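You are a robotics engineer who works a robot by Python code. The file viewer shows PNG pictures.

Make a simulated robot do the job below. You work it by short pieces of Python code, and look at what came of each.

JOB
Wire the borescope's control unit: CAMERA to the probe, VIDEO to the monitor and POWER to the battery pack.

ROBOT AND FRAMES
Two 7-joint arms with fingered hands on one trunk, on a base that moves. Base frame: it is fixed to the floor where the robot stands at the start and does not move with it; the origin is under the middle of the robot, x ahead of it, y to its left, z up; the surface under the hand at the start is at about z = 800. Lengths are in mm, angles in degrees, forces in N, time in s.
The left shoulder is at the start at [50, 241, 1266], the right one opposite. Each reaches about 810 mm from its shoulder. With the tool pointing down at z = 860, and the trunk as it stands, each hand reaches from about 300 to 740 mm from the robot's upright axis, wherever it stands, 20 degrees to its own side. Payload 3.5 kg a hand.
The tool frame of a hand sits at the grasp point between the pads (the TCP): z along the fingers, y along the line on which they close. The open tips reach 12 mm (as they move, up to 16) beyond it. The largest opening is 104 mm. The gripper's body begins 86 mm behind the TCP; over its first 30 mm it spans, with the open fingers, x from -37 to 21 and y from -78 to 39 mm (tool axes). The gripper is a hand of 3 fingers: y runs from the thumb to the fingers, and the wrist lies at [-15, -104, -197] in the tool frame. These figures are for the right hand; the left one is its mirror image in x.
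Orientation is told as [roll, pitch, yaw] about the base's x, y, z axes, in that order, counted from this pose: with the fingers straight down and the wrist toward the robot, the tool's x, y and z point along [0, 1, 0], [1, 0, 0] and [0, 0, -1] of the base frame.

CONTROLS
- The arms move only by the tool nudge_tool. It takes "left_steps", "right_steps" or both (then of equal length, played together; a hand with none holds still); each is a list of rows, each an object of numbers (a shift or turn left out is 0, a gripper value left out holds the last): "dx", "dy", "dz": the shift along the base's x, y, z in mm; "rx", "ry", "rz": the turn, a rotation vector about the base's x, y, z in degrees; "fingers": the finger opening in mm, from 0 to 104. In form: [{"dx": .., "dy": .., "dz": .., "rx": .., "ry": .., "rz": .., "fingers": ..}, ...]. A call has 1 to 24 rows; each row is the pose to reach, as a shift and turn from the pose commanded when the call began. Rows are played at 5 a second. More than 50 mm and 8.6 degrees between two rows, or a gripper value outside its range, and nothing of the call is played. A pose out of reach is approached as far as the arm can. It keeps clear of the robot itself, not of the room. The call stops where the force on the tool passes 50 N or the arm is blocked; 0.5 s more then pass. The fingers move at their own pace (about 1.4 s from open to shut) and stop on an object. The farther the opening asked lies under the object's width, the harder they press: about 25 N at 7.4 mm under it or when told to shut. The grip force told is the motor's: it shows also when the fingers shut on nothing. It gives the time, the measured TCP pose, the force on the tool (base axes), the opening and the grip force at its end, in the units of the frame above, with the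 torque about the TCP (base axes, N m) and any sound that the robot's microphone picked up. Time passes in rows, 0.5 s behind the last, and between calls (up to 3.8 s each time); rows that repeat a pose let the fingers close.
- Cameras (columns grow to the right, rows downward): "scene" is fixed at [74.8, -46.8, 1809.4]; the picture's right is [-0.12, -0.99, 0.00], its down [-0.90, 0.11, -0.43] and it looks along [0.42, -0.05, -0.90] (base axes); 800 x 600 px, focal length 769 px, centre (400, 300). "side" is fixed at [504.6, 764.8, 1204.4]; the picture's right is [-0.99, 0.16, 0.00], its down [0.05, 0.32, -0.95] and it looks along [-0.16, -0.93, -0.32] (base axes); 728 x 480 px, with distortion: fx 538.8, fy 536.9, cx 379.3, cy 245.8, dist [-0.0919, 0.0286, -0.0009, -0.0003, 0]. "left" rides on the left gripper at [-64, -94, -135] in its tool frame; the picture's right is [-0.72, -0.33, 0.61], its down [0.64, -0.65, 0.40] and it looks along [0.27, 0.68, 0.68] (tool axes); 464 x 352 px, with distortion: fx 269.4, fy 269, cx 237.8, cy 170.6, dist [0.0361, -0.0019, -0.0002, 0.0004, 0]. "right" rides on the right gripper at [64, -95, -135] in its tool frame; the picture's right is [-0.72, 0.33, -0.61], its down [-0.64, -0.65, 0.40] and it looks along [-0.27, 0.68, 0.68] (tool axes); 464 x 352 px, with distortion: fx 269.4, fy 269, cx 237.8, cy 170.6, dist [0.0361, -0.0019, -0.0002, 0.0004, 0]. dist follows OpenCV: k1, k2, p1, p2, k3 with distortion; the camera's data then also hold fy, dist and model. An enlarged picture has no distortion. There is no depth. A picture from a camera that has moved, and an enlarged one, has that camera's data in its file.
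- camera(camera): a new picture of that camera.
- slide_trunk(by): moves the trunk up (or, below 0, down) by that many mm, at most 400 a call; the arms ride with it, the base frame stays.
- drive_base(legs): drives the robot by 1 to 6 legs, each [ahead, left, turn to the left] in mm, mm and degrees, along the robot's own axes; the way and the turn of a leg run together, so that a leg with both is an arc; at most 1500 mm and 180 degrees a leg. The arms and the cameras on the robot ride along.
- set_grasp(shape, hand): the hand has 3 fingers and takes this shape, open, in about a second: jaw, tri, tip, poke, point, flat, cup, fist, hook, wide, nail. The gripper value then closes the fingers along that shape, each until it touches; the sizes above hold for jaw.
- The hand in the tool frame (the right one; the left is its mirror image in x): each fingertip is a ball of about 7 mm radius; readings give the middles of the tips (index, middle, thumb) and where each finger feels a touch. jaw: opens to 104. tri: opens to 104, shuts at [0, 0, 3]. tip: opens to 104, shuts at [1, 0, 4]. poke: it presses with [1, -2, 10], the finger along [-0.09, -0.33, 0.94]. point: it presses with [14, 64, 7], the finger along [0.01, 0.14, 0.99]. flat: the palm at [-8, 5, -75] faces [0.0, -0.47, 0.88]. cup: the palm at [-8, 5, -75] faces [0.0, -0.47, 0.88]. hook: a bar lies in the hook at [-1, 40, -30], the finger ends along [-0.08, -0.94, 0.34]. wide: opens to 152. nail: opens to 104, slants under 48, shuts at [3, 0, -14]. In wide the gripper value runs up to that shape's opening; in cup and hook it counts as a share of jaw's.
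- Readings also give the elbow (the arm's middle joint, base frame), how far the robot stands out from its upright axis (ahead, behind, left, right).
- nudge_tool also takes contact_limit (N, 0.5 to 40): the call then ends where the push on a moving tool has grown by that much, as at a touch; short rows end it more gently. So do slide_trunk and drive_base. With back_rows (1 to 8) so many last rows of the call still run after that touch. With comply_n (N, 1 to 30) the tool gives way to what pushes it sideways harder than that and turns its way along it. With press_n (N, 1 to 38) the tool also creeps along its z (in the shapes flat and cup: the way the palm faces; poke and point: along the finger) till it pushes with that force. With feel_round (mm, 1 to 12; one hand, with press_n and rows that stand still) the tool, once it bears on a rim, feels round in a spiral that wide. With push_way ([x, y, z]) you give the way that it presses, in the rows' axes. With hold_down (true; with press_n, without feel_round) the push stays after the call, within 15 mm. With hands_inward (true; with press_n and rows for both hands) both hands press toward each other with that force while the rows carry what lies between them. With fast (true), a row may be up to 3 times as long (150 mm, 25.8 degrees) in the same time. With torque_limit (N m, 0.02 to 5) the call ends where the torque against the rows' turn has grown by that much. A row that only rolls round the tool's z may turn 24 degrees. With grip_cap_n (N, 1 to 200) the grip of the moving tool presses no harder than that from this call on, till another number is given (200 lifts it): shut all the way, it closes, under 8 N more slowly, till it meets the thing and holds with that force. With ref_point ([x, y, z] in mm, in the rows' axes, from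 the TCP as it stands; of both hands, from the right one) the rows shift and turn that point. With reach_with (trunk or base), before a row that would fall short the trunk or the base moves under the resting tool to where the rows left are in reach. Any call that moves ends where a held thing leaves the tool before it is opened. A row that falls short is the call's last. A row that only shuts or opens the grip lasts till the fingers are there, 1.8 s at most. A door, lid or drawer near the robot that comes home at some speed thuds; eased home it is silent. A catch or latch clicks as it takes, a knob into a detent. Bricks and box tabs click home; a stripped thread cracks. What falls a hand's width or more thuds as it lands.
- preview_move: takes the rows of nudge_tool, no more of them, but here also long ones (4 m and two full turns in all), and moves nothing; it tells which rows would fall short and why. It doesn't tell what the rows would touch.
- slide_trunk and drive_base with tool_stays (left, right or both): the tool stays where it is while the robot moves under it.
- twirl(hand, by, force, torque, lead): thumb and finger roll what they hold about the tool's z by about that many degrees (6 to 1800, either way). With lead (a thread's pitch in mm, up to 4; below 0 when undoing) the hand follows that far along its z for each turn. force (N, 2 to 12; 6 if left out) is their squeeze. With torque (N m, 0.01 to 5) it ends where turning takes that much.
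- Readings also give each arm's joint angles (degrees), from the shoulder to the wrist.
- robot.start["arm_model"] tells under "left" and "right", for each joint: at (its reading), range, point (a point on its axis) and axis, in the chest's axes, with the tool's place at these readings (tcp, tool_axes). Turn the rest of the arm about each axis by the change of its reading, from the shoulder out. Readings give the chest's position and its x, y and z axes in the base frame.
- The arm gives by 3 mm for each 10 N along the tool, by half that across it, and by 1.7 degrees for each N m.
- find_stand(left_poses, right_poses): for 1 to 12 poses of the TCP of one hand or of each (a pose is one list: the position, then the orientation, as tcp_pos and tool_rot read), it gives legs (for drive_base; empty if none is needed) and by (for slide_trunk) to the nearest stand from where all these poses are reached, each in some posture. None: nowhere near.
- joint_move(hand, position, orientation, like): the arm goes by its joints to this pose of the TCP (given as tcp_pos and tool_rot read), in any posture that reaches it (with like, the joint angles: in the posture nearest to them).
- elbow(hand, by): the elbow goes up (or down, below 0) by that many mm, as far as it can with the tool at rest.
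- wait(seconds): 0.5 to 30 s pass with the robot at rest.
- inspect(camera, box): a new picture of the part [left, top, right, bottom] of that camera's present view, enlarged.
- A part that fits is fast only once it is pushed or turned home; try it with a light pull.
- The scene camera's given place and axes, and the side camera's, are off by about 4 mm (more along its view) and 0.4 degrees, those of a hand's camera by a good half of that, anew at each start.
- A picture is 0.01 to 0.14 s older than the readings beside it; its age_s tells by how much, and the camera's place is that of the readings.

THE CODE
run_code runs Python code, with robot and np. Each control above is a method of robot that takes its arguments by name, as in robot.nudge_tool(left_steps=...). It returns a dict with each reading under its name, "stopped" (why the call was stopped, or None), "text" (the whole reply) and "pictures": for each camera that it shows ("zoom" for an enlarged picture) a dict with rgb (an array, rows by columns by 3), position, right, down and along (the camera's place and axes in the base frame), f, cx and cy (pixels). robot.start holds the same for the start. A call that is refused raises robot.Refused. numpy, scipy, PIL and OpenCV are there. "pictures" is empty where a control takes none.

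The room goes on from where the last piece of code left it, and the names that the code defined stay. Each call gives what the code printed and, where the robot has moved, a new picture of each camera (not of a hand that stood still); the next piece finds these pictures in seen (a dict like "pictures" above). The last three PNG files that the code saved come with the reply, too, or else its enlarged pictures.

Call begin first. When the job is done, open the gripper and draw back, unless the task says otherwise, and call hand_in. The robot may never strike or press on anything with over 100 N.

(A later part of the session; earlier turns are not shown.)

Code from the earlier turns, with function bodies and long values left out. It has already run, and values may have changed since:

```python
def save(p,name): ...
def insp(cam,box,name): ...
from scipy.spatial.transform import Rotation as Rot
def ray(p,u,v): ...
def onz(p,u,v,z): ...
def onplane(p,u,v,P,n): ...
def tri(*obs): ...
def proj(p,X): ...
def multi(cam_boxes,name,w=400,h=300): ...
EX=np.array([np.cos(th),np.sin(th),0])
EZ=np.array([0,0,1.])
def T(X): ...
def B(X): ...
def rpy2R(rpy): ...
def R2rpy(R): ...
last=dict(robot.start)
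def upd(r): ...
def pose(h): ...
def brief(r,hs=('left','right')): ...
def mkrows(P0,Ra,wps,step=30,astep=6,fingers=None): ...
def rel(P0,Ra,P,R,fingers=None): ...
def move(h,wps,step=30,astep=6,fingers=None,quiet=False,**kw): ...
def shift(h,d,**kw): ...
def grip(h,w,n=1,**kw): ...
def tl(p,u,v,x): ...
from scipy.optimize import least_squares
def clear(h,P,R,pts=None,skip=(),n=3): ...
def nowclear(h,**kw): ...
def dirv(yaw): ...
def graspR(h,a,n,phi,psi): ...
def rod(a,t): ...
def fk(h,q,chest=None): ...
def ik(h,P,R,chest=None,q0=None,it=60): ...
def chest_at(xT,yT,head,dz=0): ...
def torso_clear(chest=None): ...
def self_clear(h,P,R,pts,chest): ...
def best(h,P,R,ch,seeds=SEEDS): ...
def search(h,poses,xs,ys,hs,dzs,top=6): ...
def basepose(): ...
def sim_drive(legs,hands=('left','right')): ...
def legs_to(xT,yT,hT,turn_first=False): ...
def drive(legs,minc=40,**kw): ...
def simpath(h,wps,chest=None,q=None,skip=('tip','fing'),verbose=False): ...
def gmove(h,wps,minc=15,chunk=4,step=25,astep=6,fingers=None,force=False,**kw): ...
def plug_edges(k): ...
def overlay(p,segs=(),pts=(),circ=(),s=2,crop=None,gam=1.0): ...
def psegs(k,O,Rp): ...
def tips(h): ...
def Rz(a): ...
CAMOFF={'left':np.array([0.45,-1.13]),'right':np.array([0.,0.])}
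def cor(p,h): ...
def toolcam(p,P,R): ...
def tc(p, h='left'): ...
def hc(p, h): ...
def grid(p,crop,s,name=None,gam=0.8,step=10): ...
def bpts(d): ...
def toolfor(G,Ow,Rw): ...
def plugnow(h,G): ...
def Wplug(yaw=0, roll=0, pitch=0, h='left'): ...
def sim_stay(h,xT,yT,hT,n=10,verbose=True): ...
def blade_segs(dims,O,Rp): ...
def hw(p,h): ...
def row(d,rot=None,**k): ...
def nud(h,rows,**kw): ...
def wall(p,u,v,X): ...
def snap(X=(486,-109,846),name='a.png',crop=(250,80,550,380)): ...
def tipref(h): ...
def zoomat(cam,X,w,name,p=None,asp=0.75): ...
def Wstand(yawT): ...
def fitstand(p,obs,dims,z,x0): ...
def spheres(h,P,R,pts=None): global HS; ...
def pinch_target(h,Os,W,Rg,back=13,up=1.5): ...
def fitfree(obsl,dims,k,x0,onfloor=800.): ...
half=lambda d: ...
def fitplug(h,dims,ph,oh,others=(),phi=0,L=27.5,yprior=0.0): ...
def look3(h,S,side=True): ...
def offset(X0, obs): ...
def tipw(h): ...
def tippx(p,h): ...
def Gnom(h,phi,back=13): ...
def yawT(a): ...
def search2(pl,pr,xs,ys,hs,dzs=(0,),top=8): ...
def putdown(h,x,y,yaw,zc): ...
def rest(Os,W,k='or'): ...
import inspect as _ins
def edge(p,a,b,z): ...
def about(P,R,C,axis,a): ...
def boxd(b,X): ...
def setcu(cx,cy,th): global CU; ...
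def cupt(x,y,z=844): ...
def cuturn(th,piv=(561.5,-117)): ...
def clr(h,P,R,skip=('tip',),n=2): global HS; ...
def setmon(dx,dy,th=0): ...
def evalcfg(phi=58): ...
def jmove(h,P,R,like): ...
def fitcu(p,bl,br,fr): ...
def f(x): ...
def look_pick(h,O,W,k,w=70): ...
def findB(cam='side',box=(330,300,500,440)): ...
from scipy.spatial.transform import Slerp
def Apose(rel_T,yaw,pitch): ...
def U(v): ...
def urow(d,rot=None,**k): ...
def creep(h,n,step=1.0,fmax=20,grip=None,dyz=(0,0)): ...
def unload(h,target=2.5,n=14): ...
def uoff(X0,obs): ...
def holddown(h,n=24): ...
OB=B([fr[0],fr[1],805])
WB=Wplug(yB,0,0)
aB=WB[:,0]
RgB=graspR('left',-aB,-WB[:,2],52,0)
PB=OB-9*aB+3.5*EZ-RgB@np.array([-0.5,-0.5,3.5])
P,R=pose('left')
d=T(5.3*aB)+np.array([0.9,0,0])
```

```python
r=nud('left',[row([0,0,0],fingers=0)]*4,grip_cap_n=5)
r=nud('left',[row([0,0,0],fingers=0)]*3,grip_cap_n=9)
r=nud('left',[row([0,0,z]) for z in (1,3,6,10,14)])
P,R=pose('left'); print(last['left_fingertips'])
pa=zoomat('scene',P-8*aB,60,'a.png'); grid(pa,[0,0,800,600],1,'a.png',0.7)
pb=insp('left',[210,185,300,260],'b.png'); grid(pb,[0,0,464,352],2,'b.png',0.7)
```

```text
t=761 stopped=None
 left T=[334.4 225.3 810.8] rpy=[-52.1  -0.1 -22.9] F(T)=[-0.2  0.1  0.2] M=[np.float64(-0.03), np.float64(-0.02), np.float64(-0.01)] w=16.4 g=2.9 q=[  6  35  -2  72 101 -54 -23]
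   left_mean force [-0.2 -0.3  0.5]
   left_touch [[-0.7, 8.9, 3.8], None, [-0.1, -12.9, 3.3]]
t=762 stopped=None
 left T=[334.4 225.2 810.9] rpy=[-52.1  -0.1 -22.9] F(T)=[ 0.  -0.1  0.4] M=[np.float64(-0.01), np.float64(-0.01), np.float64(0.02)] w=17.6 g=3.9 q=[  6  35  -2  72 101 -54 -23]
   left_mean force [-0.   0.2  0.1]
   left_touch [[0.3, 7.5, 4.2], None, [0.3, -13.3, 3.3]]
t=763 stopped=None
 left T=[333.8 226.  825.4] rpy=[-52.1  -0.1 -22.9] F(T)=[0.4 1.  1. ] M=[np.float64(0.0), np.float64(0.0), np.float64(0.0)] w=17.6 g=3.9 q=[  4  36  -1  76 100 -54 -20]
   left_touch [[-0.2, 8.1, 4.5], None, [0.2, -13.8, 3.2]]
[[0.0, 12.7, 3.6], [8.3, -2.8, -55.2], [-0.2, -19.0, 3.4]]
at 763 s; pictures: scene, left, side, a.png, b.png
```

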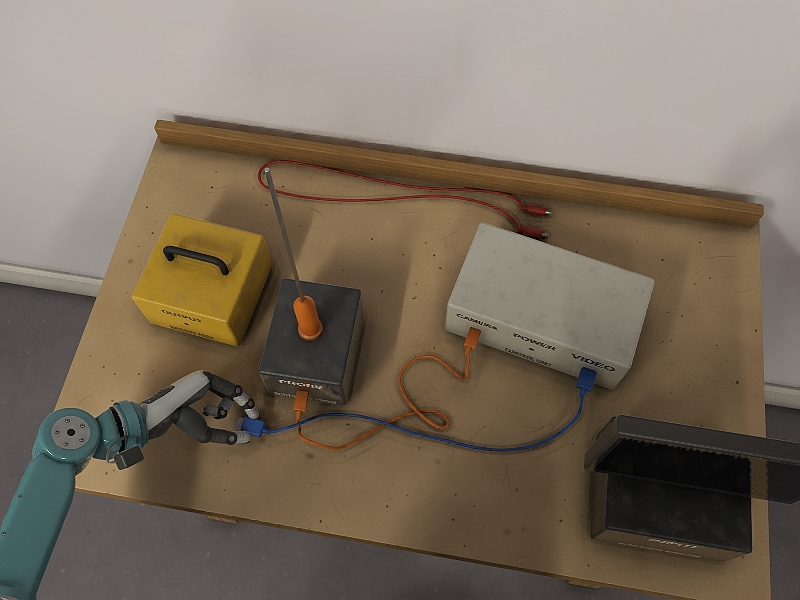

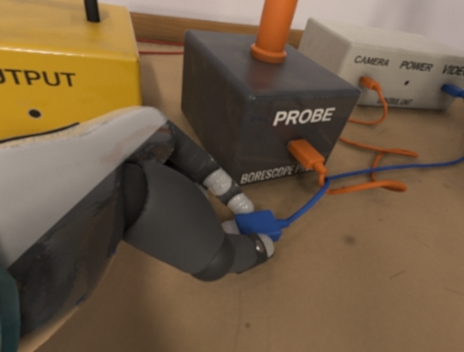

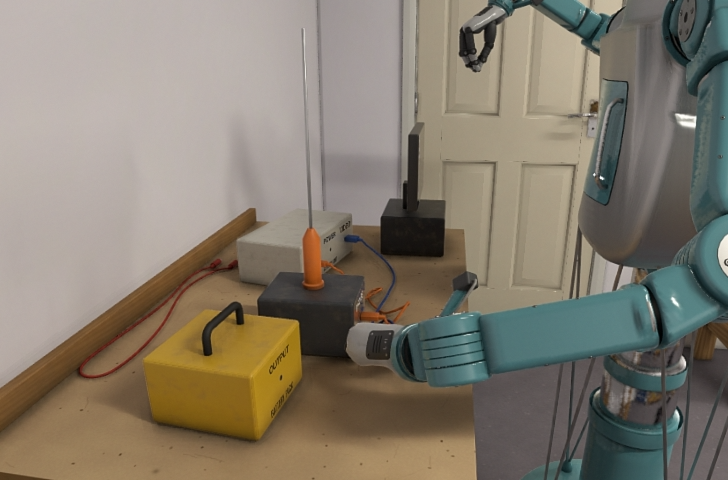

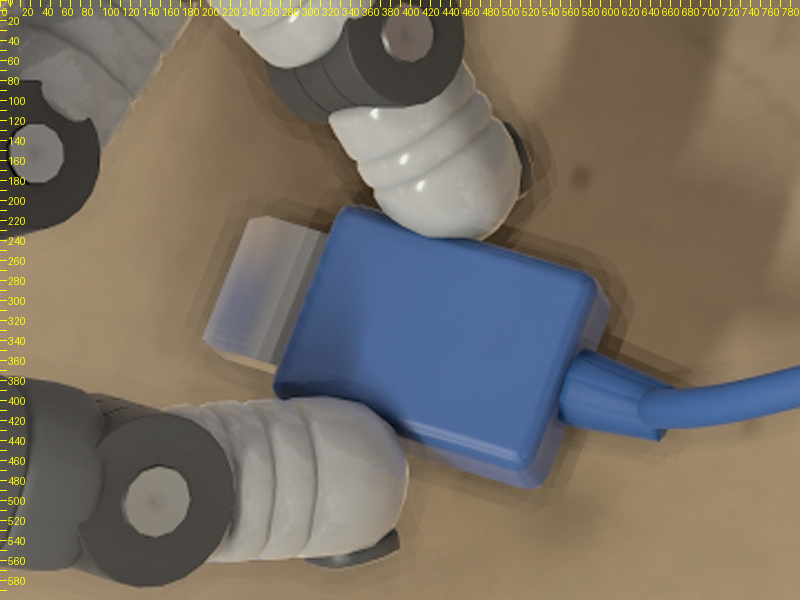

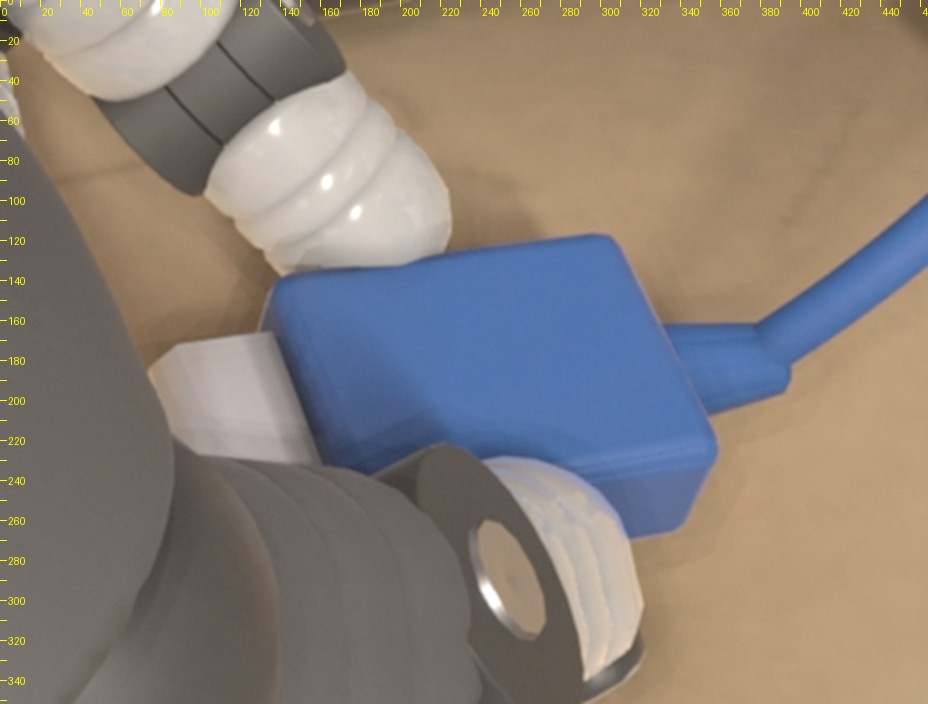

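```python
P,R=pose('left')
def fitbody(obsl,O0,R0,k,extra=None):
    # obsl: [(pic,{(s,n,w):px})]; first picture is the reference, others may shift
    def dec(x): return O0+x[:3],Rot.from_rotvec(x[3:6],degrees=True).as_matrix()@R0
    def f(x):
        O,Rp=dec(x); e=[]
        for i,(p,o) in enumerate(obsl):
            sc=p['f']/np.linalg.norm(p['position']-O); sh=x[6+2*(i-1):8+2*(i-1)] if i else 0
            e+=[((proj(p,O+Rp@np.array(m,float))-uv)/sc+sh)*5 for m,uv in o.items()]
            if i: e.append(sh*0.3)
        if extra: e.append(extra(O,Rp))
        return np.concatenate(e)
    s=least_squares(f,np.zeros(6+2*(len(obsl)-1))); print('fit',s.x,'res mm %.2f'%(np.abs(s.fun).max()/5)); return dec(s.x)
R0=R.T@WB; O0=np.array([0,-3,3.5])+8.5*R0[:,0]+3*R0[:,1]
q=9.55; t=-4.55
GL=fitbody([(hc(pb,'left'),{(-0.45,t,-q):(137,141),(-27.05,t,-q):(303,117.5),(-27.05,t,q):(359,222),(-27.05,-t,q):(341,264),(6.85,-2.15,-7.1):(89,172),(-38,0,0):(388,178)}),
   (toolcam(pa,P,R),{(-0.45,t,-q):(342,207),(-27.05,t,-q):(594,275),(-27.05,t,q):(523,466),(-0.45,t,q):(274,388),(6.85,-2.15,-7.1):(268,216),(-38,0,0):(664,415)})],O0,R0,'bl',
   extra=lambda O,Rp:np.array([2*((np.array([0,-3.1,3.5])-O)@Rp[:,2])]))
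print('pinch in plug',GL[1].T@(np.array([0,-3.1,3.5])-GL[0])); O,Rp=plugnow('left',GL); print(T(O),T(Rp[:,0])*100,T(Rp[:,1])*100)
overlay(hc(pb,'left'),psegs('bl',*GL),gam=0.7).save('b.png')
OH=B([265,40,990]); WH=Wplug(50,0,0)
PL_,RL_=toolfor(GL,OH,WH); GR=Gnom('right',60,16); PR_,RR_=toolfor(GR,OH,WH)
ch=(np.array(last['chest position']),np.array(last['chest axes']).T)
print(simpath('left',[(P+70*EZ+B([-20,-15,0]),R),(PL_,RL_)]))
print(best('right',PR_,RR_,ch),clr('right',PR_,RR_,n=3))
```

```text
fit [0.6 1.2 0.2 0.1 0.2 0.7 4.2 1.5] res mm 0.61
pinch in plug [-8.7 -3.6  1.2]
[336.8 220.4 819.9] [ 39.6   6.9 -91.6] [ 39.3 -91.4  10.1]
(('wrist/table', -62), ('fing/table', 20), np.float64(98.6), array([ 34,  52, -42, 110, 103, -52,  10]))
(np.float64(42.88163164196425), array([ 20,   9, -37, 115,  51, -77, 145]), ('fore/screen', 74), 26) [('cam/screen', 55), ('wrist/screen', 63), ('flange/screen', 86)]
at 763 s; pictures: b.png
```

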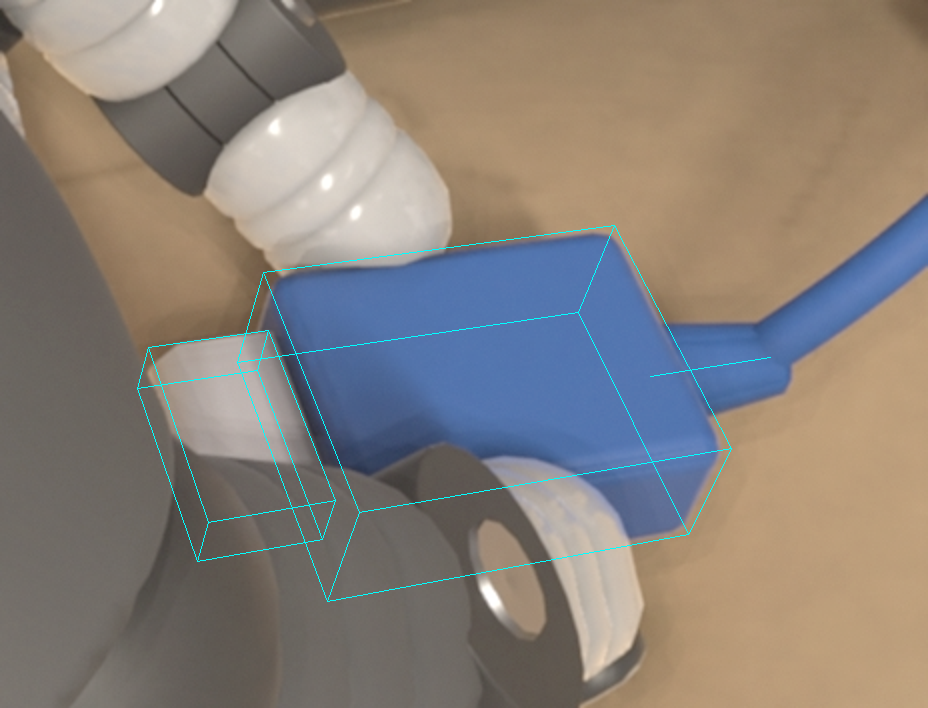

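```python
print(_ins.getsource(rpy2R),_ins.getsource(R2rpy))
import types, dis
used={}
def gl(code):
    s={i.argval for i in dis.get_instructions(code) if i.opname=='LOAD_GLOBAL'}
    for c in code.co_consts:
        if isinstance(c,types.CodeType): s|=gl(c)
    return s
for n_,f_ in list(globals().items()):
    if isinstance(f_,types.FunctionType) and f_.__globals__ is globals():
        for g_ in gl(f_.__code__):
            if g_ in globals() and not callable(globals()[g_]) and not isinstance(globals()[g_],types.ModuleType): used.setdefault(g_,[]).append(n_)
print(used)
R0=np.array([[0,1,0],[1,0,0],[0,0,-1.]]).T
print(T(pose('left')[1][:,2]))
```

```text
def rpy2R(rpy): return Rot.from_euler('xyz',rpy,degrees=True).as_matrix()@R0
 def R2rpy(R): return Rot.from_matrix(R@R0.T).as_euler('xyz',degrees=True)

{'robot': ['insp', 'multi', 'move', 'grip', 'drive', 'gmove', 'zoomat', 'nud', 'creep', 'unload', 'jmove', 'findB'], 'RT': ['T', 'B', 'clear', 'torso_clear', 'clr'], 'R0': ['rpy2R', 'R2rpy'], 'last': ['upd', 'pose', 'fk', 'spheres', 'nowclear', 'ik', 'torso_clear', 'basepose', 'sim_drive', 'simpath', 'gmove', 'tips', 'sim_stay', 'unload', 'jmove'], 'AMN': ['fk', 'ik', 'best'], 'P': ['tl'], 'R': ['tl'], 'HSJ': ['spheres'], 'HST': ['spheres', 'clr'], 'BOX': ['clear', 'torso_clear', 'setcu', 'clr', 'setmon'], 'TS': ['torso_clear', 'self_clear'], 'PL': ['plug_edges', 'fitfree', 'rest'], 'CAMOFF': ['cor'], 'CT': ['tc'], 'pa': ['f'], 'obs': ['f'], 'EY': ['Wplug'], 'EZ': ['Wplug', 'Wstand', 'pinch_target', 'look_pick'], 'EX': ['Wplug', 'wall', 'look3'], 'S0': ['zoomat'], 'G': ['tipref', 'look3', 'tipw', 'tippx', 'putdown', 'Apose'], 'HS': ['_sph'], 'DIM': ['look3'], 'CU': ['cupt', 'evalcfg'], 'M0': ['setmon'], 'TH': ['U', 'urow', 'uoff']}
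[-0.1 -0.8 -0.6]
at 763 s; pictures: none, as the robot has not moved
```

```python
P,R=pose('left'); O,Rp=plugnow('left',GL); print(T(O),T(Rp[:,0])*100,T(Rp[:,1])*100)
out=[]
for pos in [(265,40,990),(300,20,990),(300,60,1000),(330,20,1000),(260,0,970),(300,-10,1020)]:
    for yw in (25,40,55):
        OH=B(pos); WH=Wplug(yw,0,0)
        pl_=toolfor(GL,OH,WH); pr_=toolfor(GR,OH,WH)
        bl=best('left',*pl_,ch); br=best('right',*pr_,ch); cl=clr('left',*pl_,n=1)[0]; cr=clr('right',*pr_,n=1)[0]
        out.append((min(bl[0],br[0],cl[1],cr[1]),pos,yw,bl[1],br[1],br[2],br[3],cl,cr))
out.sort(key=lambda o:-o[0])
for o in out[:8]: print(o)
```

```text
[332.7 232.1 819.6] [12.  99.3  0.3] [   0.9    0.2 -100. ]
(45, (265, 40, 990), 55, array([ 15,  25,  -7, 114,  78, -81,  15]), array([ 23,  10, -37, 111,  56, -78, 141]), ('fore/screen', 55), 40, ('hand/rod', 125), ('wrist/screen', 45))
(34, (300, 20, 990), 40, array([ 30,  18, -12,  93,  82, -92,   2]), array([ 18,   8, -34, 115,  43, -75, 151]), ('fore/screen', 72), 22, ('wrist/rod', 45), ('cam/screen', 34))
(np.float64(32.94886347222115), (300, 60, 1000), 40, array([ 51,  50, -55,  94, 119, -61,  -7]), array([  63,   25,  -87,  113,   44,  -40, -161]), ('fore/screen', 83), 81, ('flange/rod', 60), ('cam/screen', 73))
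(26, (300, 60, 1000), 55, array([ 21,  26,  -6, 106,  82, -83,  13]), array([ 47,  20, -62, 103,  71, -55, 152]), ('fore/screen', 36), 103, ('fing/rod', 87), ('wrist/screen', 26))
(np.float64(25.79836938990823), (265, 40, 990), 40, array([ 52,  54, -64, 102, 120, -52,  -5]), array([ 21,  14, -46, 120,  40, -68, 163]), ('fore/screen', 110), 21, ('wrist/rod', 85), ('cam/screen', 67))
(np.float64(25.516136856804053), (300, -10, 1020), 40, array([ 33,  14, -13,  96,  79, -94,   8]), array([ 21,  13, -32, 120,  49, -78, 155]), ('fore/screen', 78), 51, ('wrist/rod', 37), ('cam/screen', 31))
(np.float64(21.00152394950645), (260, 0, 970), 40, array([ 23,  19, -15, 102,  81, -88,   4]), array([  9,  13, -33, 122,  43, -73, 149]), ('fore/screen', 108), 13, ('wrist/rod', 78), ('cam/screen', 45))
(20, (300, 60, 1000), 25, array([  40,   21,  -16,   81,   91, -104,  -10]), array([  51,   19,  -80,  118,   21,  -57, -144]), ('fore/screen', 128), 32, ('wrist/rod', 20), ('cam/screen', 96))
at 763 s; pictures: none, as the robot has not moved
```

```python
OH=B([255,50,985]); WH=Wplug(52,0,0)
r=gmove('left',[(P+60*EZ+B([-20,-15,0]),R),toolfor(GL,B([290,170,930]),Wplug(75,0,0)),toolfor(GL,OH,WH)],minc=25,chunk=24,step=8,astep=2)
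print(last['left_fingertips'],last['left_gripper_force'])
robot.set_grasp(shape='tip',hand='right'); upd(grip('right',28,grip_cap_n=14))
PR_,RR_=toolfor(GR,OH,WH); side=-WH[:,2]
pre=PR_+45*side-25*WH[:,0]; print(T(pre))
Pr,Rr=pose('right')
print(simpath('right',[(B([190,-380,1190]),yawT(30)),(B([200,-200,1080]),Slerp([0,1],Rot.from_matrix([yawT(30),RR_]))(0.55).as_matrix()),(B([245,-70,990]),RR_),(pre,RR_)],verbose=True))
```

```text
sim (('hand/table', 73), ('fing/probe', 29), np.float64(0.0), array([ 18,  41, -20, 113,  91, -66,  13]))
t=772 stopped=None
 left T=[254.1  43.3 991.4] rpy=[-52.1   0.5 -54. ] F(T)=[ 0.  -0.5  1.3] M=[np.float64(0.01), np.float64(0.02), np.float64(-0.03)] w=15.9 g=4.0 q=[ 18  40 -20 113  90 -66  13]
 clear [('hand/rod', 128), ('fing/phandle', 129), ('flange/rod', 129)] elbow [  39.1  377.2 1038.5]
[[-0.3, 14.1, 4.7], [8.4, -4.6, -54.6], [-1.0, -17.7, 2.8]] 4.0
[264.7 -13.5 985. ]
[ 198.  -412.9 1196.6] [ 94  95 -60 129 105 -76   8] 0 ('hand/screen', 226) ('tip/screen', 158) [-117.8 -587.4 1276.9]
[ 194.  -396.4 1193.3] [ 94  94 -60 131 105 -75   8] 0 ('hand/screen', 225) ('tip/screen', 159) [-112.9 -587.8 1276.9]
[ 190. -380. 1190.] [ 94  93 -60 133 105 -75   9] 0 ('hand/screen', 225) ('tip/screen', 160) [-106.8 -588.1 1276.8]
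[ 190.6 -368.8 1183.1] [ 93  91 -60 133 104 -75  16] 0 ('hand/screen', 216) ('tip/screen', 155) [ -95.5 -588.5 1276.2]
[ 191.2 -357.5 1176.2] [ 93  89 -61 134 103 -76  22] 0 ('hand/screen', 207) ('tip/screen', 150) [ -84.3 -588.4 1275.3]
[ 191.9 -346.2 1169.4] [ 92  87 -61 134 102 -77  28] 0 ('hand/screen', 197) ('fing/screen', 144) [ -73.4 -588.  1274.1]
[ 192.5 -335.  1162.5] [ 91  85 -62 134 102 -77  34] 0 ('hand/screen', 188) ('fing/screen', 138) [ -63.  -587.2 1272.6]
[ 193.1 -323.8 1155.6] [ 91  83 -63 134 101 -77  40] 0 ('hand/screen', 178) ('fing/screen', 132) [ -53.2 -586.1 1270.8]
[ 193.8 -312.5 1148.8] [ 90  81 -64 134 101 -77  46] 0 ('hand/screen', 168) ('fing/screen', 126) [ -43.8 -584.7 1268.7]
[ 194.4 -301.2 1141.9] [ 89  80 -65 134 100 -76  51] 0 ('hand/screen', 159) ('fing/screen', 120) [ -35.1 -583.2 1266.4]
[ 195. -290. 1135.] [ 88  78 -66 134 100 -76  56] 0 ('hand/screen', 149) ('fing/screen', 112) [ -26.8 -581.5 1263.8]
[ 195.6 -278.8 1128.1] [ 87  77 -67 133  99 -75  62] 0 ('hand/screen', 139) ('fing/screen', 105) [ -19.1 -579.7 1260.8]
[ 196.2 -267.5 1121.2] [ 86  75 -68 133  99 -74  67] 0 ('hand/screen', 129) ('fing/screen', 97) [ -11.9 -577.8 1257.6]
[ 196.9 -256.2 1114.4] [ 85  74 -69 133  99 -73  71] 0 ('hand/screen', 120) ('fing/screen', 91) [  -5.2 -575.7 1254.1]
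[ 197.5 -245.  1107.5] [ 84  73 -70 133  98 -71  76] 0 ('hand/screen', 110) ('fing/screen', 85) [   1.1 -573.6 1250.2]
[ 198.1 -233.8 1100.6] [ 83  71 -71 133  98 -70  81] 0 ('hand/screen', 101) ('fing/screen', 80) [   7.  -571.4 1246.1]
[ 198.8 -222.5 1093.8] [ 82  70 -72 132  97 -68  86] 0 ('hand/screen', 93) ('fing/screen', 73) [  12.6 -569.1 1241.6]
[ 199.4 -211.2 1086.9] [ 80  69 -73 132  97 -67  90] 0 ('hand/screen', 86) ('fing/screen', 66) [  17.8 -566.7 1236.8]
[ 200. -200. 1080.] [ 79  68 -74 132  96 -65  95] 0 ('hand/screen', 79) ('fing/screen', 59) [  22.7 -564.2 1231.6]
[ 203.5 -190.  1073.1] [ 78  67 -75 131  96 -63  99] 0 ('hand/screen', 71) ('fing/screen', 52) [  28.1 -561.3 1226. ]
[ 206.9 -180.  1066.2] [ 76  65 -76 130  95 -61 103] 0 ('hand/screen', 65) ('fing/screen', 47) [  33.1 -558.2 1220.1]
[ 210.4 -170.  1059.2] [ 75  64 -77 129  95 -59 107] 0 ('hand/screen', 60) ('fing/screen', 46) [  37.7 -554.9 1213.9]
[ 213.8 -160.  1052.3] [ 73  63 -77 128  94 -56 111] 0 ('hand/screen', 56) ('fing/screen', 46) [  42.2 -551.4 1207.3]
[ 217.3 -150.  1045.4] [ 72  61 -78 127  93 -54 115] 0 ('hand/screen', 55) ('fing/screen', 46) [  46.3 -547.8 1200.5]
[ 220.8 -140.  1038.5] [ 70  60 -79 127  93 -52 119] 0 ('hand/screen', 55) ('fing/screen', 47) [  50.2 -543.9 1193.4]
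[ 224.2 -130.  1031.5] [ 68  58 -80 126  92 -49 124] 0 ('hand/screen', 56) ('fing/screen', 49) [  53.9 -539.7 1186. ]
[ 227.7 -120.  1024.6] [ 67  57 -80 125  91 -47 128] 0 ('hand/screen', 57) ('fing/screen', 50) [  57.3 -535.2 1178.3]
[ 231.2 -110.  1017.7] [ 65  55 -81 124  89 -44 132] 0 ('cam/screen', 57) ('fing/screen', 53) [  60.5 -530.4 1170.3]
[ 234.6 -100.  1010.8] [ 64  54 -81 123  88 -42 137] 0 ('cam/screen', 43) ('fing/screen', 56) [  63.6 -525.1 1161.9]
[ 238.1  -90.  1003.8] [ 62  52 -82 122  86 -39 142] 0 ('cam/screen', 30) ('fing/screen', 61) [  66.4 -519.4 1153.3]
[241.5 -80.  996.9] [ 60  51 -82 121  84 -37 147] 0 ('cam/screen', 19) ('fing/screen', 68) [  68.7 -513.3 1144.2]
[245. -70. 990.] [ 58  49 -82 120  81 -35 152] 0 ('cam/screen', 11) ('fing/screen', 76) [  70.7 -506.7 1134.8]
[251.6 -51.2 988.3] [ 59  45 -82 118  78 -35 156] 0 ('cam/screen', 5) ('fing/screen', 82) [  83.8 -492.  1127.9]
[258.2 -32.3 986.7] [ 59  41 -83 116  76 -36 158] 0 ('cam/screen', 8) ('fing/screen', 92) [  95.9 -476.5 1121.6]
[264.7 -13.5 985. ] [ 59  37 -83 113  74 -36 160] 0 ('cam/screen', 17) ('fing/screen', 104) [ 107.  -460.3 1116. ]
(('cam/screen', 5), ('fing/screen', 46), np.float64(0.5), array([ 59,  37, -83, 113,  74, -36, 160]))
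at 775 s; pictures: scene, right, left, side
```

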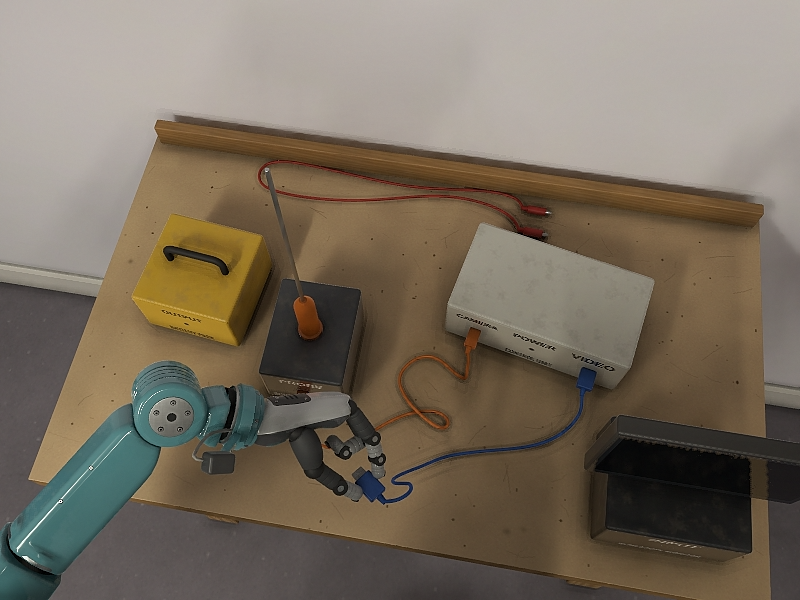

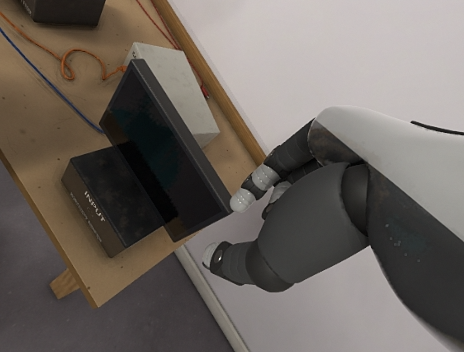

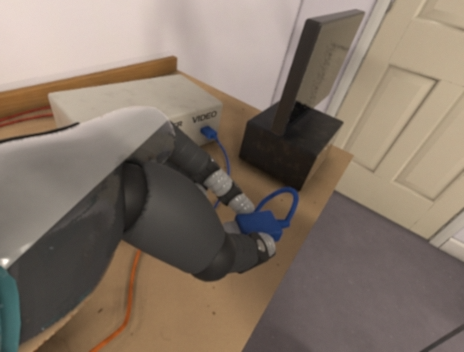

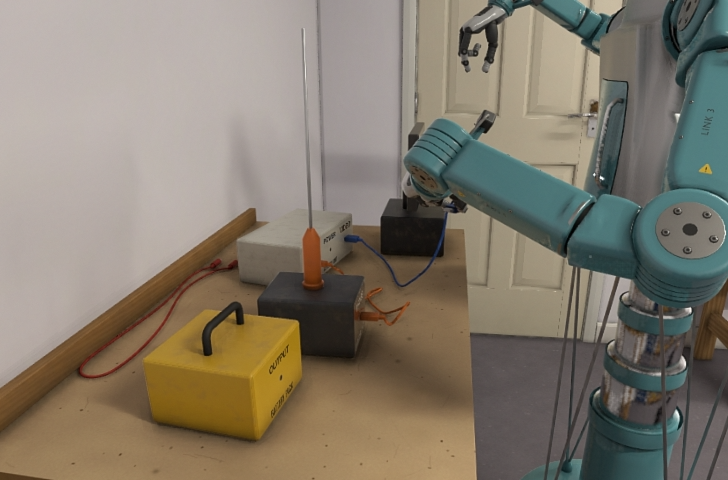

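```python
out=[]
for pos in [(230,120,970),(200,100,970),(250,130,960),(200,60,970),(170,70,970),(230,90,1000)]:
    for yw in (65,80,95):
        OH=B(pos); WH=Wplug(yw,0,0)
        pl_=toolfor(GL,OH,WH); pr_=toolfor(GR,OH,WH); pre=pr_[0]-30*WH[:,2]-20*WH[:,0]
        bl=best('left',*pl_,ch); br=best('right',*pr_,ch); cl=clr('left',*pl_,n=1)[0]; cr=clr('right',pre,pr_[1],n=1)[0]
        out.append((round(min(bl[0],br[0],cl[1],cr[1])),pos,yw,round(np.linalg.norm(T(OH-38*WH[:,0])-[437,-207,844])),bl[1],br[1],br[2],br[3],cl,cr))
out.sort(key=lambda o:-o[0])
for o in out[:10]: print(o)
```

```text
(40, (250, 130, 960), 65, 382, array([  1,  20,  16, 116,  78, -88,   6]), array([ 44,  10, -66,  93,  70, -56, 141]), ('fore/screen', 74), 68, ('fing/probe', 119), ('wrist/screen', 41))
(22, (230, 120, 970), 65, 389, array([ -6,  35,   8, 122,  86, -71,  12]), array([ 43,  13, -67, 100,  68, -57, 146]), ('fore/screen', 84), 69, ('fing/probe', 140), ('wrist/screen', 47))
(11, (250, 130, 960), 80, 375, array([-12,  30,  11, 125,  75, -63,  20]), array([ 49,   4, -63,  78,  85, -67, 118]), ('fore/screen', 42), 63, ('fing/probe', 126), ('wrist/screen', 36))
(5, (230, 90, 1000), 65, 378, array([  2,  16,  14, 127,  74, -91,  17]), array([ 46,  18, -65, 107,  72, -58, 149]), ('fore/screen', 72), 79, ('fing/rod', 149), ('wrist/screen', 34))
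(2, (200, 100, 970), 65, 393, array([ -8,  17,  15, 128,  76, -87,  11]), array([ 41,  18, -68, 109,  65, -56, 150]), ('fore/screen', 100), 58, ('fing/probe', 162), ('wrist/screen', 60))
(-5, (200, 60, 970), 65, 366, array([ -7,  14,   8, 131,  69, -84,  14]), array([ 51,  28, -79, 113,  73, -45, 151]), ('fore/screen', 84), 75, ('fing/probe', 162), ('wrist/screen', 49))
(-6, (230, 120, 970), 80, 381, array([ 41,  84, -76, 131,  38,  -4,  86]), array([ 48,   8, -64,  86,  84, -67, 123]), ('fore/screen', 46), 73, ('fing/probe', 147), ('wrist/screen', 27))
(-15, (250, 130, 960), 95, 370, array([-19,  21,  13, 134,  57, -59,  32]), array([ 47, -12, -42,  56,  73, -92,  96]), ('fore/screen', 46), 15, ('fing/probe', 132), ('wrist/screen', 72))
(-19, (170, 70, 970), 65, 393, array([-13,  15,  11, 135,  71, -84,  13]), array([ 49,  28, -81, 118,  65, -45, 159]), ('fore/screen', 115), 46, ('fing/probe', 186), ('cam/screen', 78))
(-23, (230, 90, 1000), 80, 371, array([ 32,  82, -61, 137,  39, -14,  88]), array([ 35,   2, -42,  94,  71, -88, 123]), ('fore/screen', 40), 25, ('fing/rod', 164), ('wrist/screen', 5))
at 775 s; pictures: none, as the robot has not moved
```

```python
OH=B([215,130,965]); WH=Wplug(82,0,0)
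pl_=toolfor(GL,OH,WH); pr_=toolfor(GR,OH,WH); pre=pr_[0]-30*WH[:,2]-20*WH[:,0]
print(clr('right',pre,pr_[1]),np.linalg.norm(T(OH-38*WH[:,0])-[437,-207,844]))
res=search2([pl_],[pr_],[-260,-200],[-40,40,120,200],[-15,0,15,30],(0,),top=6)
SI=np.array([262,-319,844.]); pI=toolfor(GR,B(SI),Wplug(0,0,0)); print(clr('right',*pI))
res=search('right',[pI,(pI[0]-30*EX+60*EZ,pI[1])],[-330,-270,-210],[-400,-300,-200,-100],[-15,0,15],[0])
```

```text
[('wrist/screen', 41), ('flange/screen', 97)] 394.8713496606067
81 (-260, 200, 0, 0) (339, 'table') [(array([ 60,  28, -82, 100,  29, -31, 100]), ('fore/table', 245), 128), (array([ 55,  29, -53,  63, 107, -86,  88]), ('fore/screen', 81), 161)]
81 (-260, 200, 15, 0) (328, 'table') [(array([ 67,   9, -89,  83,  47, -24,  83]), ('fore/table', 245), 106), (array([ 43,  56, -51,  83, 118, -74,  90]), ('fore/screen', 81), 234)]
81 (-200, 200, 15, 0) (275, 'table') [(array([ 61,  14, -87,  99,  31, -32,  95]), ('fore/table', 245), 86), (array([ 15,  48, -16, 100, 101, -84, 101]), ('fore/screen', 81), 200)]
79 (-260, 40, 15, 0) (328, 'table') [(array([ 52,  28, -64,  90,  77, -36,  37]), ('fore/table', 245), 150), (array([ 36,  21, -26,  81,  82, -86, 108]), ('fore/screen', 79), 114)]
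79 (-260, 120, 15, 0) (328, 'table') [(array([ 53,  18, -68,  89,  62, -34,  53]), ('fore/table', 245), 117), (array([ 32,  32, -22,  85,  90, -89, 103]), ('fore/screen', 81), 153)]
76 (-260, -40, 15, 0) (328, 'table') [(array([ 50,  35, -58,  87,  94, -40,  20]), ('fore/table', 245), 174), (array([ 41,  10, -29,  73,  75, -84, 110]), ('fore/screen', 76), 77)]
[('fing/mon', 18), ('hand/table', 47)]
97 (-330, -300, 0, 0) (404, 'table') [(array([  63,   20, -107,   78,   -6,  -34,  -87]), ('fore/mon', 158), 132), (array([  67,   26, -105,   97,    0,  -45,  -95]), ('fore/mon', 209), 118)]
90 (-330, -400, 15, 0) (392, 'table') [(array([  58,   22, -101,   82,   -7,  -48,  -86]), ('fore/mon', 158), 121), (array([  42,   26,  -74,   99,   -5,  -59, -112]), ('fore/mon', 209), 88)]
83 (-330, -100, 0, 0) (404, 'table') [(array([ 56,  47, -96,  83, -17, -12, -89]), ('fore/mon', 158), 211), (array([  62,   57,  -98,  101,   -2,  -20, -102]), ('fore/mon', 209), 191)]
80 (-330, -200, 0, 0) (404, 'table') [(array([  61,   35, -103,   84,  -12,  -25,  -89]), ('fore/mon', 158), 166), (array([  64,   43, -102,  102,   -2,  -35,  -99]), ('fore/mon', 209), 139)]
79 (-270, -400, 0, 0) (348, 'table') [(array([  60,    6, -109,   78,   -6,  -48,  -87]), ('fore/mon', 158), 78), (array([  63,   11, -106,   96,   -1,  -60,  -92]), ('fore/mon', 209), 59)]
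74 (-330, -400, 0, 0) (404, 'table') [(array([  64,    2, -111,   63,    0,  -36,  -86]), ('fore/mon', 158), 75), (array([  68,    8, -107,   84,    5,  -49,  -92]), ('fore/mon', 209), 101)]
at 775 s; pictures: none, as the robot has not moved
```

```python
ch2,q2=sim_stay('left',-260,60,15,n=6)
L=legs_to(-260,60,15); print(L,sim_drive(L,hands=('right',)))
r=upd(robot.drive_base(legs=L,tool_stays='left')); p,hd=basepose(); print(T(p),hd+16.6,r['stopped']); brief(r)
r=gmove('left',[toolfor(GL,OH,WH)],minc=25,chunk=24,step=8,astep=2)
print(last['left_fingertips'],last['left_gripper_force'])
```

```text
[ 28  33 -26 105  88 -69  13] 0 [('hand/rod', 128)] [  33.   367.4 1034.2] (238.70006871989818, 'table')
[ 36  26 -31  95  86 -71  11] 0 [('hand/rod', 128)] [  27.8  358.5 1035.9] (256.7148591326797, 'table')
[ 42  18 -35  85  85 -71   8] 0 [('hand/rod', 128)] [  21.3  349.  1044.6] (273.3749786430596, 'table')
[ 48  10 -38  73  85 -72   3] 0 [('hand/rod', 128)] [  13.6  338.1 1060.5] (290.5680499094576, 'table')
[ 55   1 -40  57  85 -71  -3] 0 [('hand/rod', 128)] [   5.6  323.7 1085.9] (308.27869651723205, 'table')
[ 65 -12 -40  32  87 -71 -15] 0 [('hand/rod', 128)] [   0.2  297.5 1134.1] (326.4937090554385, 'table')
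[[-141.04316474328283, 92.33832202277675, 0.0], [0.0, 0.0, 19.299999999999997]] {'right': ('tip/screen', 165), 'torso': ('table', 225)}
[-261.4   62.7    0. ] 14.600000000000001 None
t=782 stopped=None
 left T=[253.3  39.9 989.4] rpy=[-52.3   0.6 -54.1] F(T)=[ 0.6 -0.5  0. ] M=[np.float64(0.02), np.float64(0.01), np.float64(-0.01)] w=14.1 g=4.5 q=[ 64 -12 -37  32  85 -71 -16]
 right T=[ 174.4 -196.9 1200.6] rpy=[ 0.  -0.5 25.1] F(T)=[ 0.5 -0.8 -0.6] M=[np.float64(0.01), np.float64(0.01), np.float64(0.0)] w=28.6 g=0.0 q=[ 94  96 -60 126 104 -76   7]
sim (('hand/rod', 140), ('fing/phandle', 130), np.float64(0.3), array([ 36,  13, -38,  91,  61, -55,  31]))
t=785 stopped=None
 left T=[218.  125.1 971.3] rpy=[-52.3   0.4 -24. ] F(T)=[ 0.1 -0.3 -1. ] M=[np.float64(-0.02), np.float64(-0.01), np.float64(-0.03)] w=14.1 g=4.3 q=[ 40  18 -46  91  65 -49  34]
 clear [('fing/orpr', 153), ('fing/probe', 156), ('tip/orpr', 162)] elbow [-110.8  427.3 1037.7]
[[-0.8, 13.9, 3.5], [8.4, -4.6, -54.6], [-1.2, -18.7, 2.4]] 4.3
at 785 s; pictures: scene, right, left, side
```

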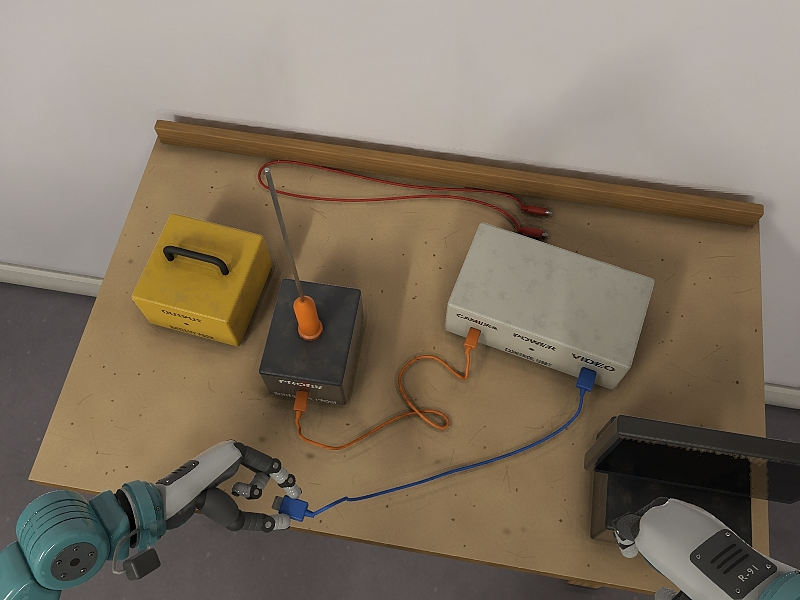

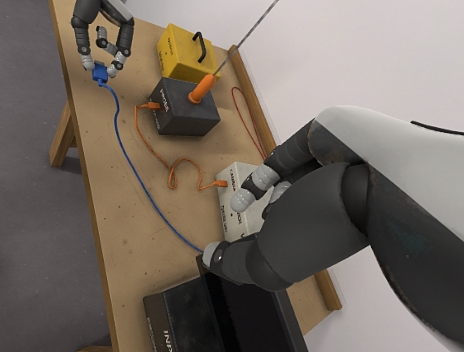

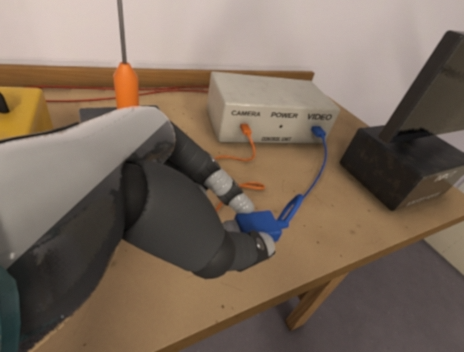

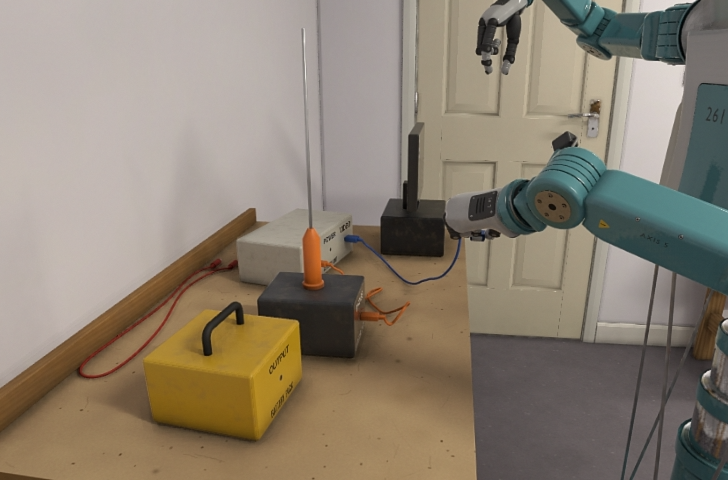

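```python
def hh_clear(hA,PA_,RA_,qB=None):
    hB='left' if hA=='right' else 'right'
    C1,r1,n1=spheres(hA,PA_,RA_,None); p_,r_,pts,_=fk(hB,last[hB+'_joint angles']); Pb,Rb=pose(hB); C2,r2,n2=spheres(hB,Pb,Rb,pts)
    D=np.linalg.norm(C1[:,None]-C2[None],axis=2)-r1[:,None]-r2[None]; i,j=np.unravel_index(D.argmin(),D.shape); return n1[i],n2[j],round(D[i,j])
O,Rp=plugnow('left',GL); PR_,RR_=toolfor(GR,O,Rp); pre=PR_-45*Rp[:,2]-8*Rp[:,0]
Pr,Rr=pose('right'); sl=Slerp([0,1],Rot.from_matrix([Rr,RR_]))
wr=[(B([215,-60,1170]),sl(0.45).as_matrix()),(B([265,60,1080]),RR_),(pre,RR_)]
print(T(pre),[hh_clear('right',*w) for w in wr],hh_clear('right',PR_,RR_))
print(simpath('right',wr,verbose=True))
```

```text
[259.5  97.9 965.6] [('tip', 'fing', 245), ('tip', 'fing', 93), ('tip', 'fing', 21)] ('tip', 'tip', -1)
[ 177.7 -185.8 1198. ] [ 94  92 -59 125 103 -79  14] 0 ('hand/screen', 236) ('tip/screen', 176) [ -61.  -446.4 1276.7]
[ 181.1 -174.4 1195.5] [ 93  88 -59 124 102 -81  20] 0 ('hand/screen', 229) ('tip/screen', 174) [ -42.9 -440.1 1276.1]
[ 184.5 -162.9 1192.9] [ 93  85 -59 122 101 -83  25] 0 ('hand/screen', 222) ('tip/screen', 171) [ -26.1 -433.1 1275.3]
[ 187.9 -151.5 1190.4] [ 93  82 -60 120 101 -85  30] 0 ('hand/screen', 215) ('tip/screen', 170) [ -10.7 -425.6 1274.4]
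[ 191.3 -140.  1187.8] [ 93  79 -61 118 101 -87  35] 0 ('hand/screen', 209) ('fing/screen', 166) [   3.4 -417.8 1273.5]
[ 194.7 -128.6 1185.3] [ 93  76 -61 116 101 -88  40] 0 ('hand/screen', 203) ('fing/screen', 163) [  16.2 -409.8 1272.6]
[ 198.  -117.2 1182.8] [ 93  73 -62 113 102 -89  44] 0 ('hand/screen', 197) ('fing/screen', 161) [  27.8 -401.7 1271.5]
[ 201.4 -105.7 1180.2] [ 93  71 -63 111 102 -90  48] 0 ('hand/screen', 192) ('fing/screen', 159) [  38.4 -393.7 1270.3]
[ 204.8  -94.3 1177.7] [ 92  68 -64 109 103 -90  52] 0 ('hand/screen', 187) ('fing/screen', 158) [  48.  -385.6 1269. ]
[ 208.2  -82.9 1175.1] [ 92  66 -65 107 104 -90  56] 0 ('hand/screen', 183) ('fing/screen', 155) [  56.8 -377.7 1267.5]
[ 211.6  -71.4 1172.5] [ 92  64 -65 104 105 -90  60] 0 ('hand/screen', 179) ('fing/screen', 154) [  64.7 -369.9 1265.8]
[ 215.  -60. 1170.] [ 91  62 -66 102 106 -90  63] 0 ('hand/screen', 175) ('fing/screen', 153) [  72.  -362.3 1263.8]
[ 218.3  -52.  1164. ] [ 90  61 -67 100 107 -90  66] 0 ('hand/screen', 168) ('fing/screen', 146) [  76.4 -357.4 1260.4]
[ 221.7  -44.  1158. ] [ 89  60 -67  98 108 -89  69] 0 ('hand/screen', 161) ('fing/screen', 140) [  80.4 -352.6 1256.8]
[ 225.  -36. 1152.] [ 88  59 -68  96 109 -88  72] 0 ('hand/screen', 154) ('fing/screen', 135) [  84.1 -348.  1252.9]
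[ 228.3  -28.  1146. ] [ 87  58 -68  94 111 -88  75] 0 ('hand/screen', 148) ('fing/screen', 131) [  87.5 -343.5 1248.8]
[ 231.7  -20.  1140. ] [ 86  57 -69  92 112 -87  77] 0 ('hand/screen', 143) ('fing/screen', 128) [  90.6 -339.1 1244.4]
[ 235.  -12. 1134.] [ 85  55 -69  91 113 -86  80] 0 ('hand/screen', 139) ('fing/screen', 127) [  93.4 -334.8 1239.8]
[ 238.3   -4.  1128. ] [ 84  55 -70  89 115 -85  83] 0 ('hand/screen', 135) ('fing/screen', 127) [  95.8 -330.7 1235. ]
[ 241.7    4.  1122. ] [ 83  54 -70  87 116 -84  85] 0 ('hand/screen', 128) ('fing/screen', 128) [  98.  -326.7 1230. ]
[ 245.   12. 1116.] [ 82  53 -70  86 118 -82  88] 0 ('hand/screen', 122) ('fing/screen', 131) [  99.9 -322.8 1224.8]
[ 248.3   20.  1110. ] [ 80  52 -71  85 119 -81  91] 0 ('hand/screen', 117) ('fing/screen', 135) [ 101.4 -319.  1219.4]
[ 251.7   28.  1104. ] [ 79  51 -71  83 120 -80  93] 0 ('flange/screen', 111) ('fing/screen', 140) [ 102.7 -315.4 1213.9]
[ 255.   36. 1098.] [ 78  50 -71  82 122 -78  96] 0 ('wrist/screen', 104) ('fing/screen', 146) [ 103.8 -311.9 1208.3]
[ 258.3   44.  1092. ] [ 76  49 -71  81 123 -76  99] 0 ('wrist/screen', 93) ('fing/screen', 153) [ 104.5 -308.4 1202.5]
[ 261.7   52.  1086. ] [ 75  48 -71  80 125 -75 101] 0 ('wrist/screen', 83) ('fing/screen', 161) [ 105.  -305.1 1196.6]
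[ 265.   60. 1080.] [ 74  48 -71  79 126 -73 104] 0 ('wrist/screen', 73) ('fing/screen', 169) [ 105.3 -301.8 1190.6]
[ 263.9   67.6 1057.1] [ 72  46 -72  78 126 -71 102] 0 ('wrist/screen', 60) ('fing/probe', 173) [ 105.8 -295.4 1180.6]
[ 262.8   75.2 1034.2] [ 70  44 -73  76 125 -69 100] 0 ('fore/screen', 49) ('fing/probe', 154) [ 106.3 -287.9 1170.4]
[ 261.7   82.7 1011.3] [ 68  42 -73  74 124 -68  98] 0 ('fore/screen', 42) ('fing/probe', 136) [ 106.5 -279.3 1160. ]
[260.6  90.3 988.5] [ 66  40 -74  71 124 -66  96] 0 ('fore/screen', 37) ('fing/probe', 120) [ 106.6 -269.6 1149.4]
[259.5  97.9 965.6] [ 64  38 -74  68 124 -65  93] 0 ('fore/screen', 38) ('fing/probe', 106) [ 106.2 -258.5 1138.7]
(('fore/screen', 37), ('fing/probe', 106), np.float64(0.5), array([ 64,  38, -74,  68, 124, -65,  93]))
at 785 s; pictures: none, as the robot has not moved
```

```python
r=gmove('right',wr,minc=25,chunk=4)
print(last['right_fingertips'],last['right_width'])
O,Rp=plugnow('left',GL); CAMOFF['right']=np.array([0.,0.])
pa=zoomat('scene',O-25*Rp[:,0]-20*Rp[:,2],120,'a.png'); overlay(pa,psegs('bl',O,Rp),circ=tips('right')+tips('left'),s=1,gam=0.8).save('a.png')
pb=insp('right',[140,140,300,300],'b.png'); overlay(hw(pb,'right'),psegs('bl',O,Rp),circ=tips('right')+tips('left'),gam=0.8).save('b.png')
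pc=insp('left',[190,130,350,290],'c.png'); overlay(hw(pc,'left'),psegs('bl',O,Rp),circ=tips('right')+tips('left'),gam=0.8).save('c.png')
```

```text
sim (('fore/screen', 37), ('fing/probe', 106), np.float64(0.5), array([ 64,  38, -74,  68, 124, -65,  93]))
t=795 stopped=None
 right T=[260.5  98.9 967.4] rpy=[179.   89.7  94.3] F(T)=[ 0.6  0.2 -1. ] M=[np.float64(0.0), np.float64(0.0), np.float64(-0.01)] w=28.6 g=0.0 q=[ 63  37 -72  68 123 -66  93]
 clear [('fore/screen', 38), ('wrist/screen', 51), ('fing/probe', 105)] elbow [ 104.5 -256.1 1137.9]
[[0.0, 21.0, 3.6], [-8.6, -4.1, -47.7], [-0.3, -21.6, 2.5]] 28.6
at 795 s; pictures: scene, right, side, a.png, b.png, c.png
```

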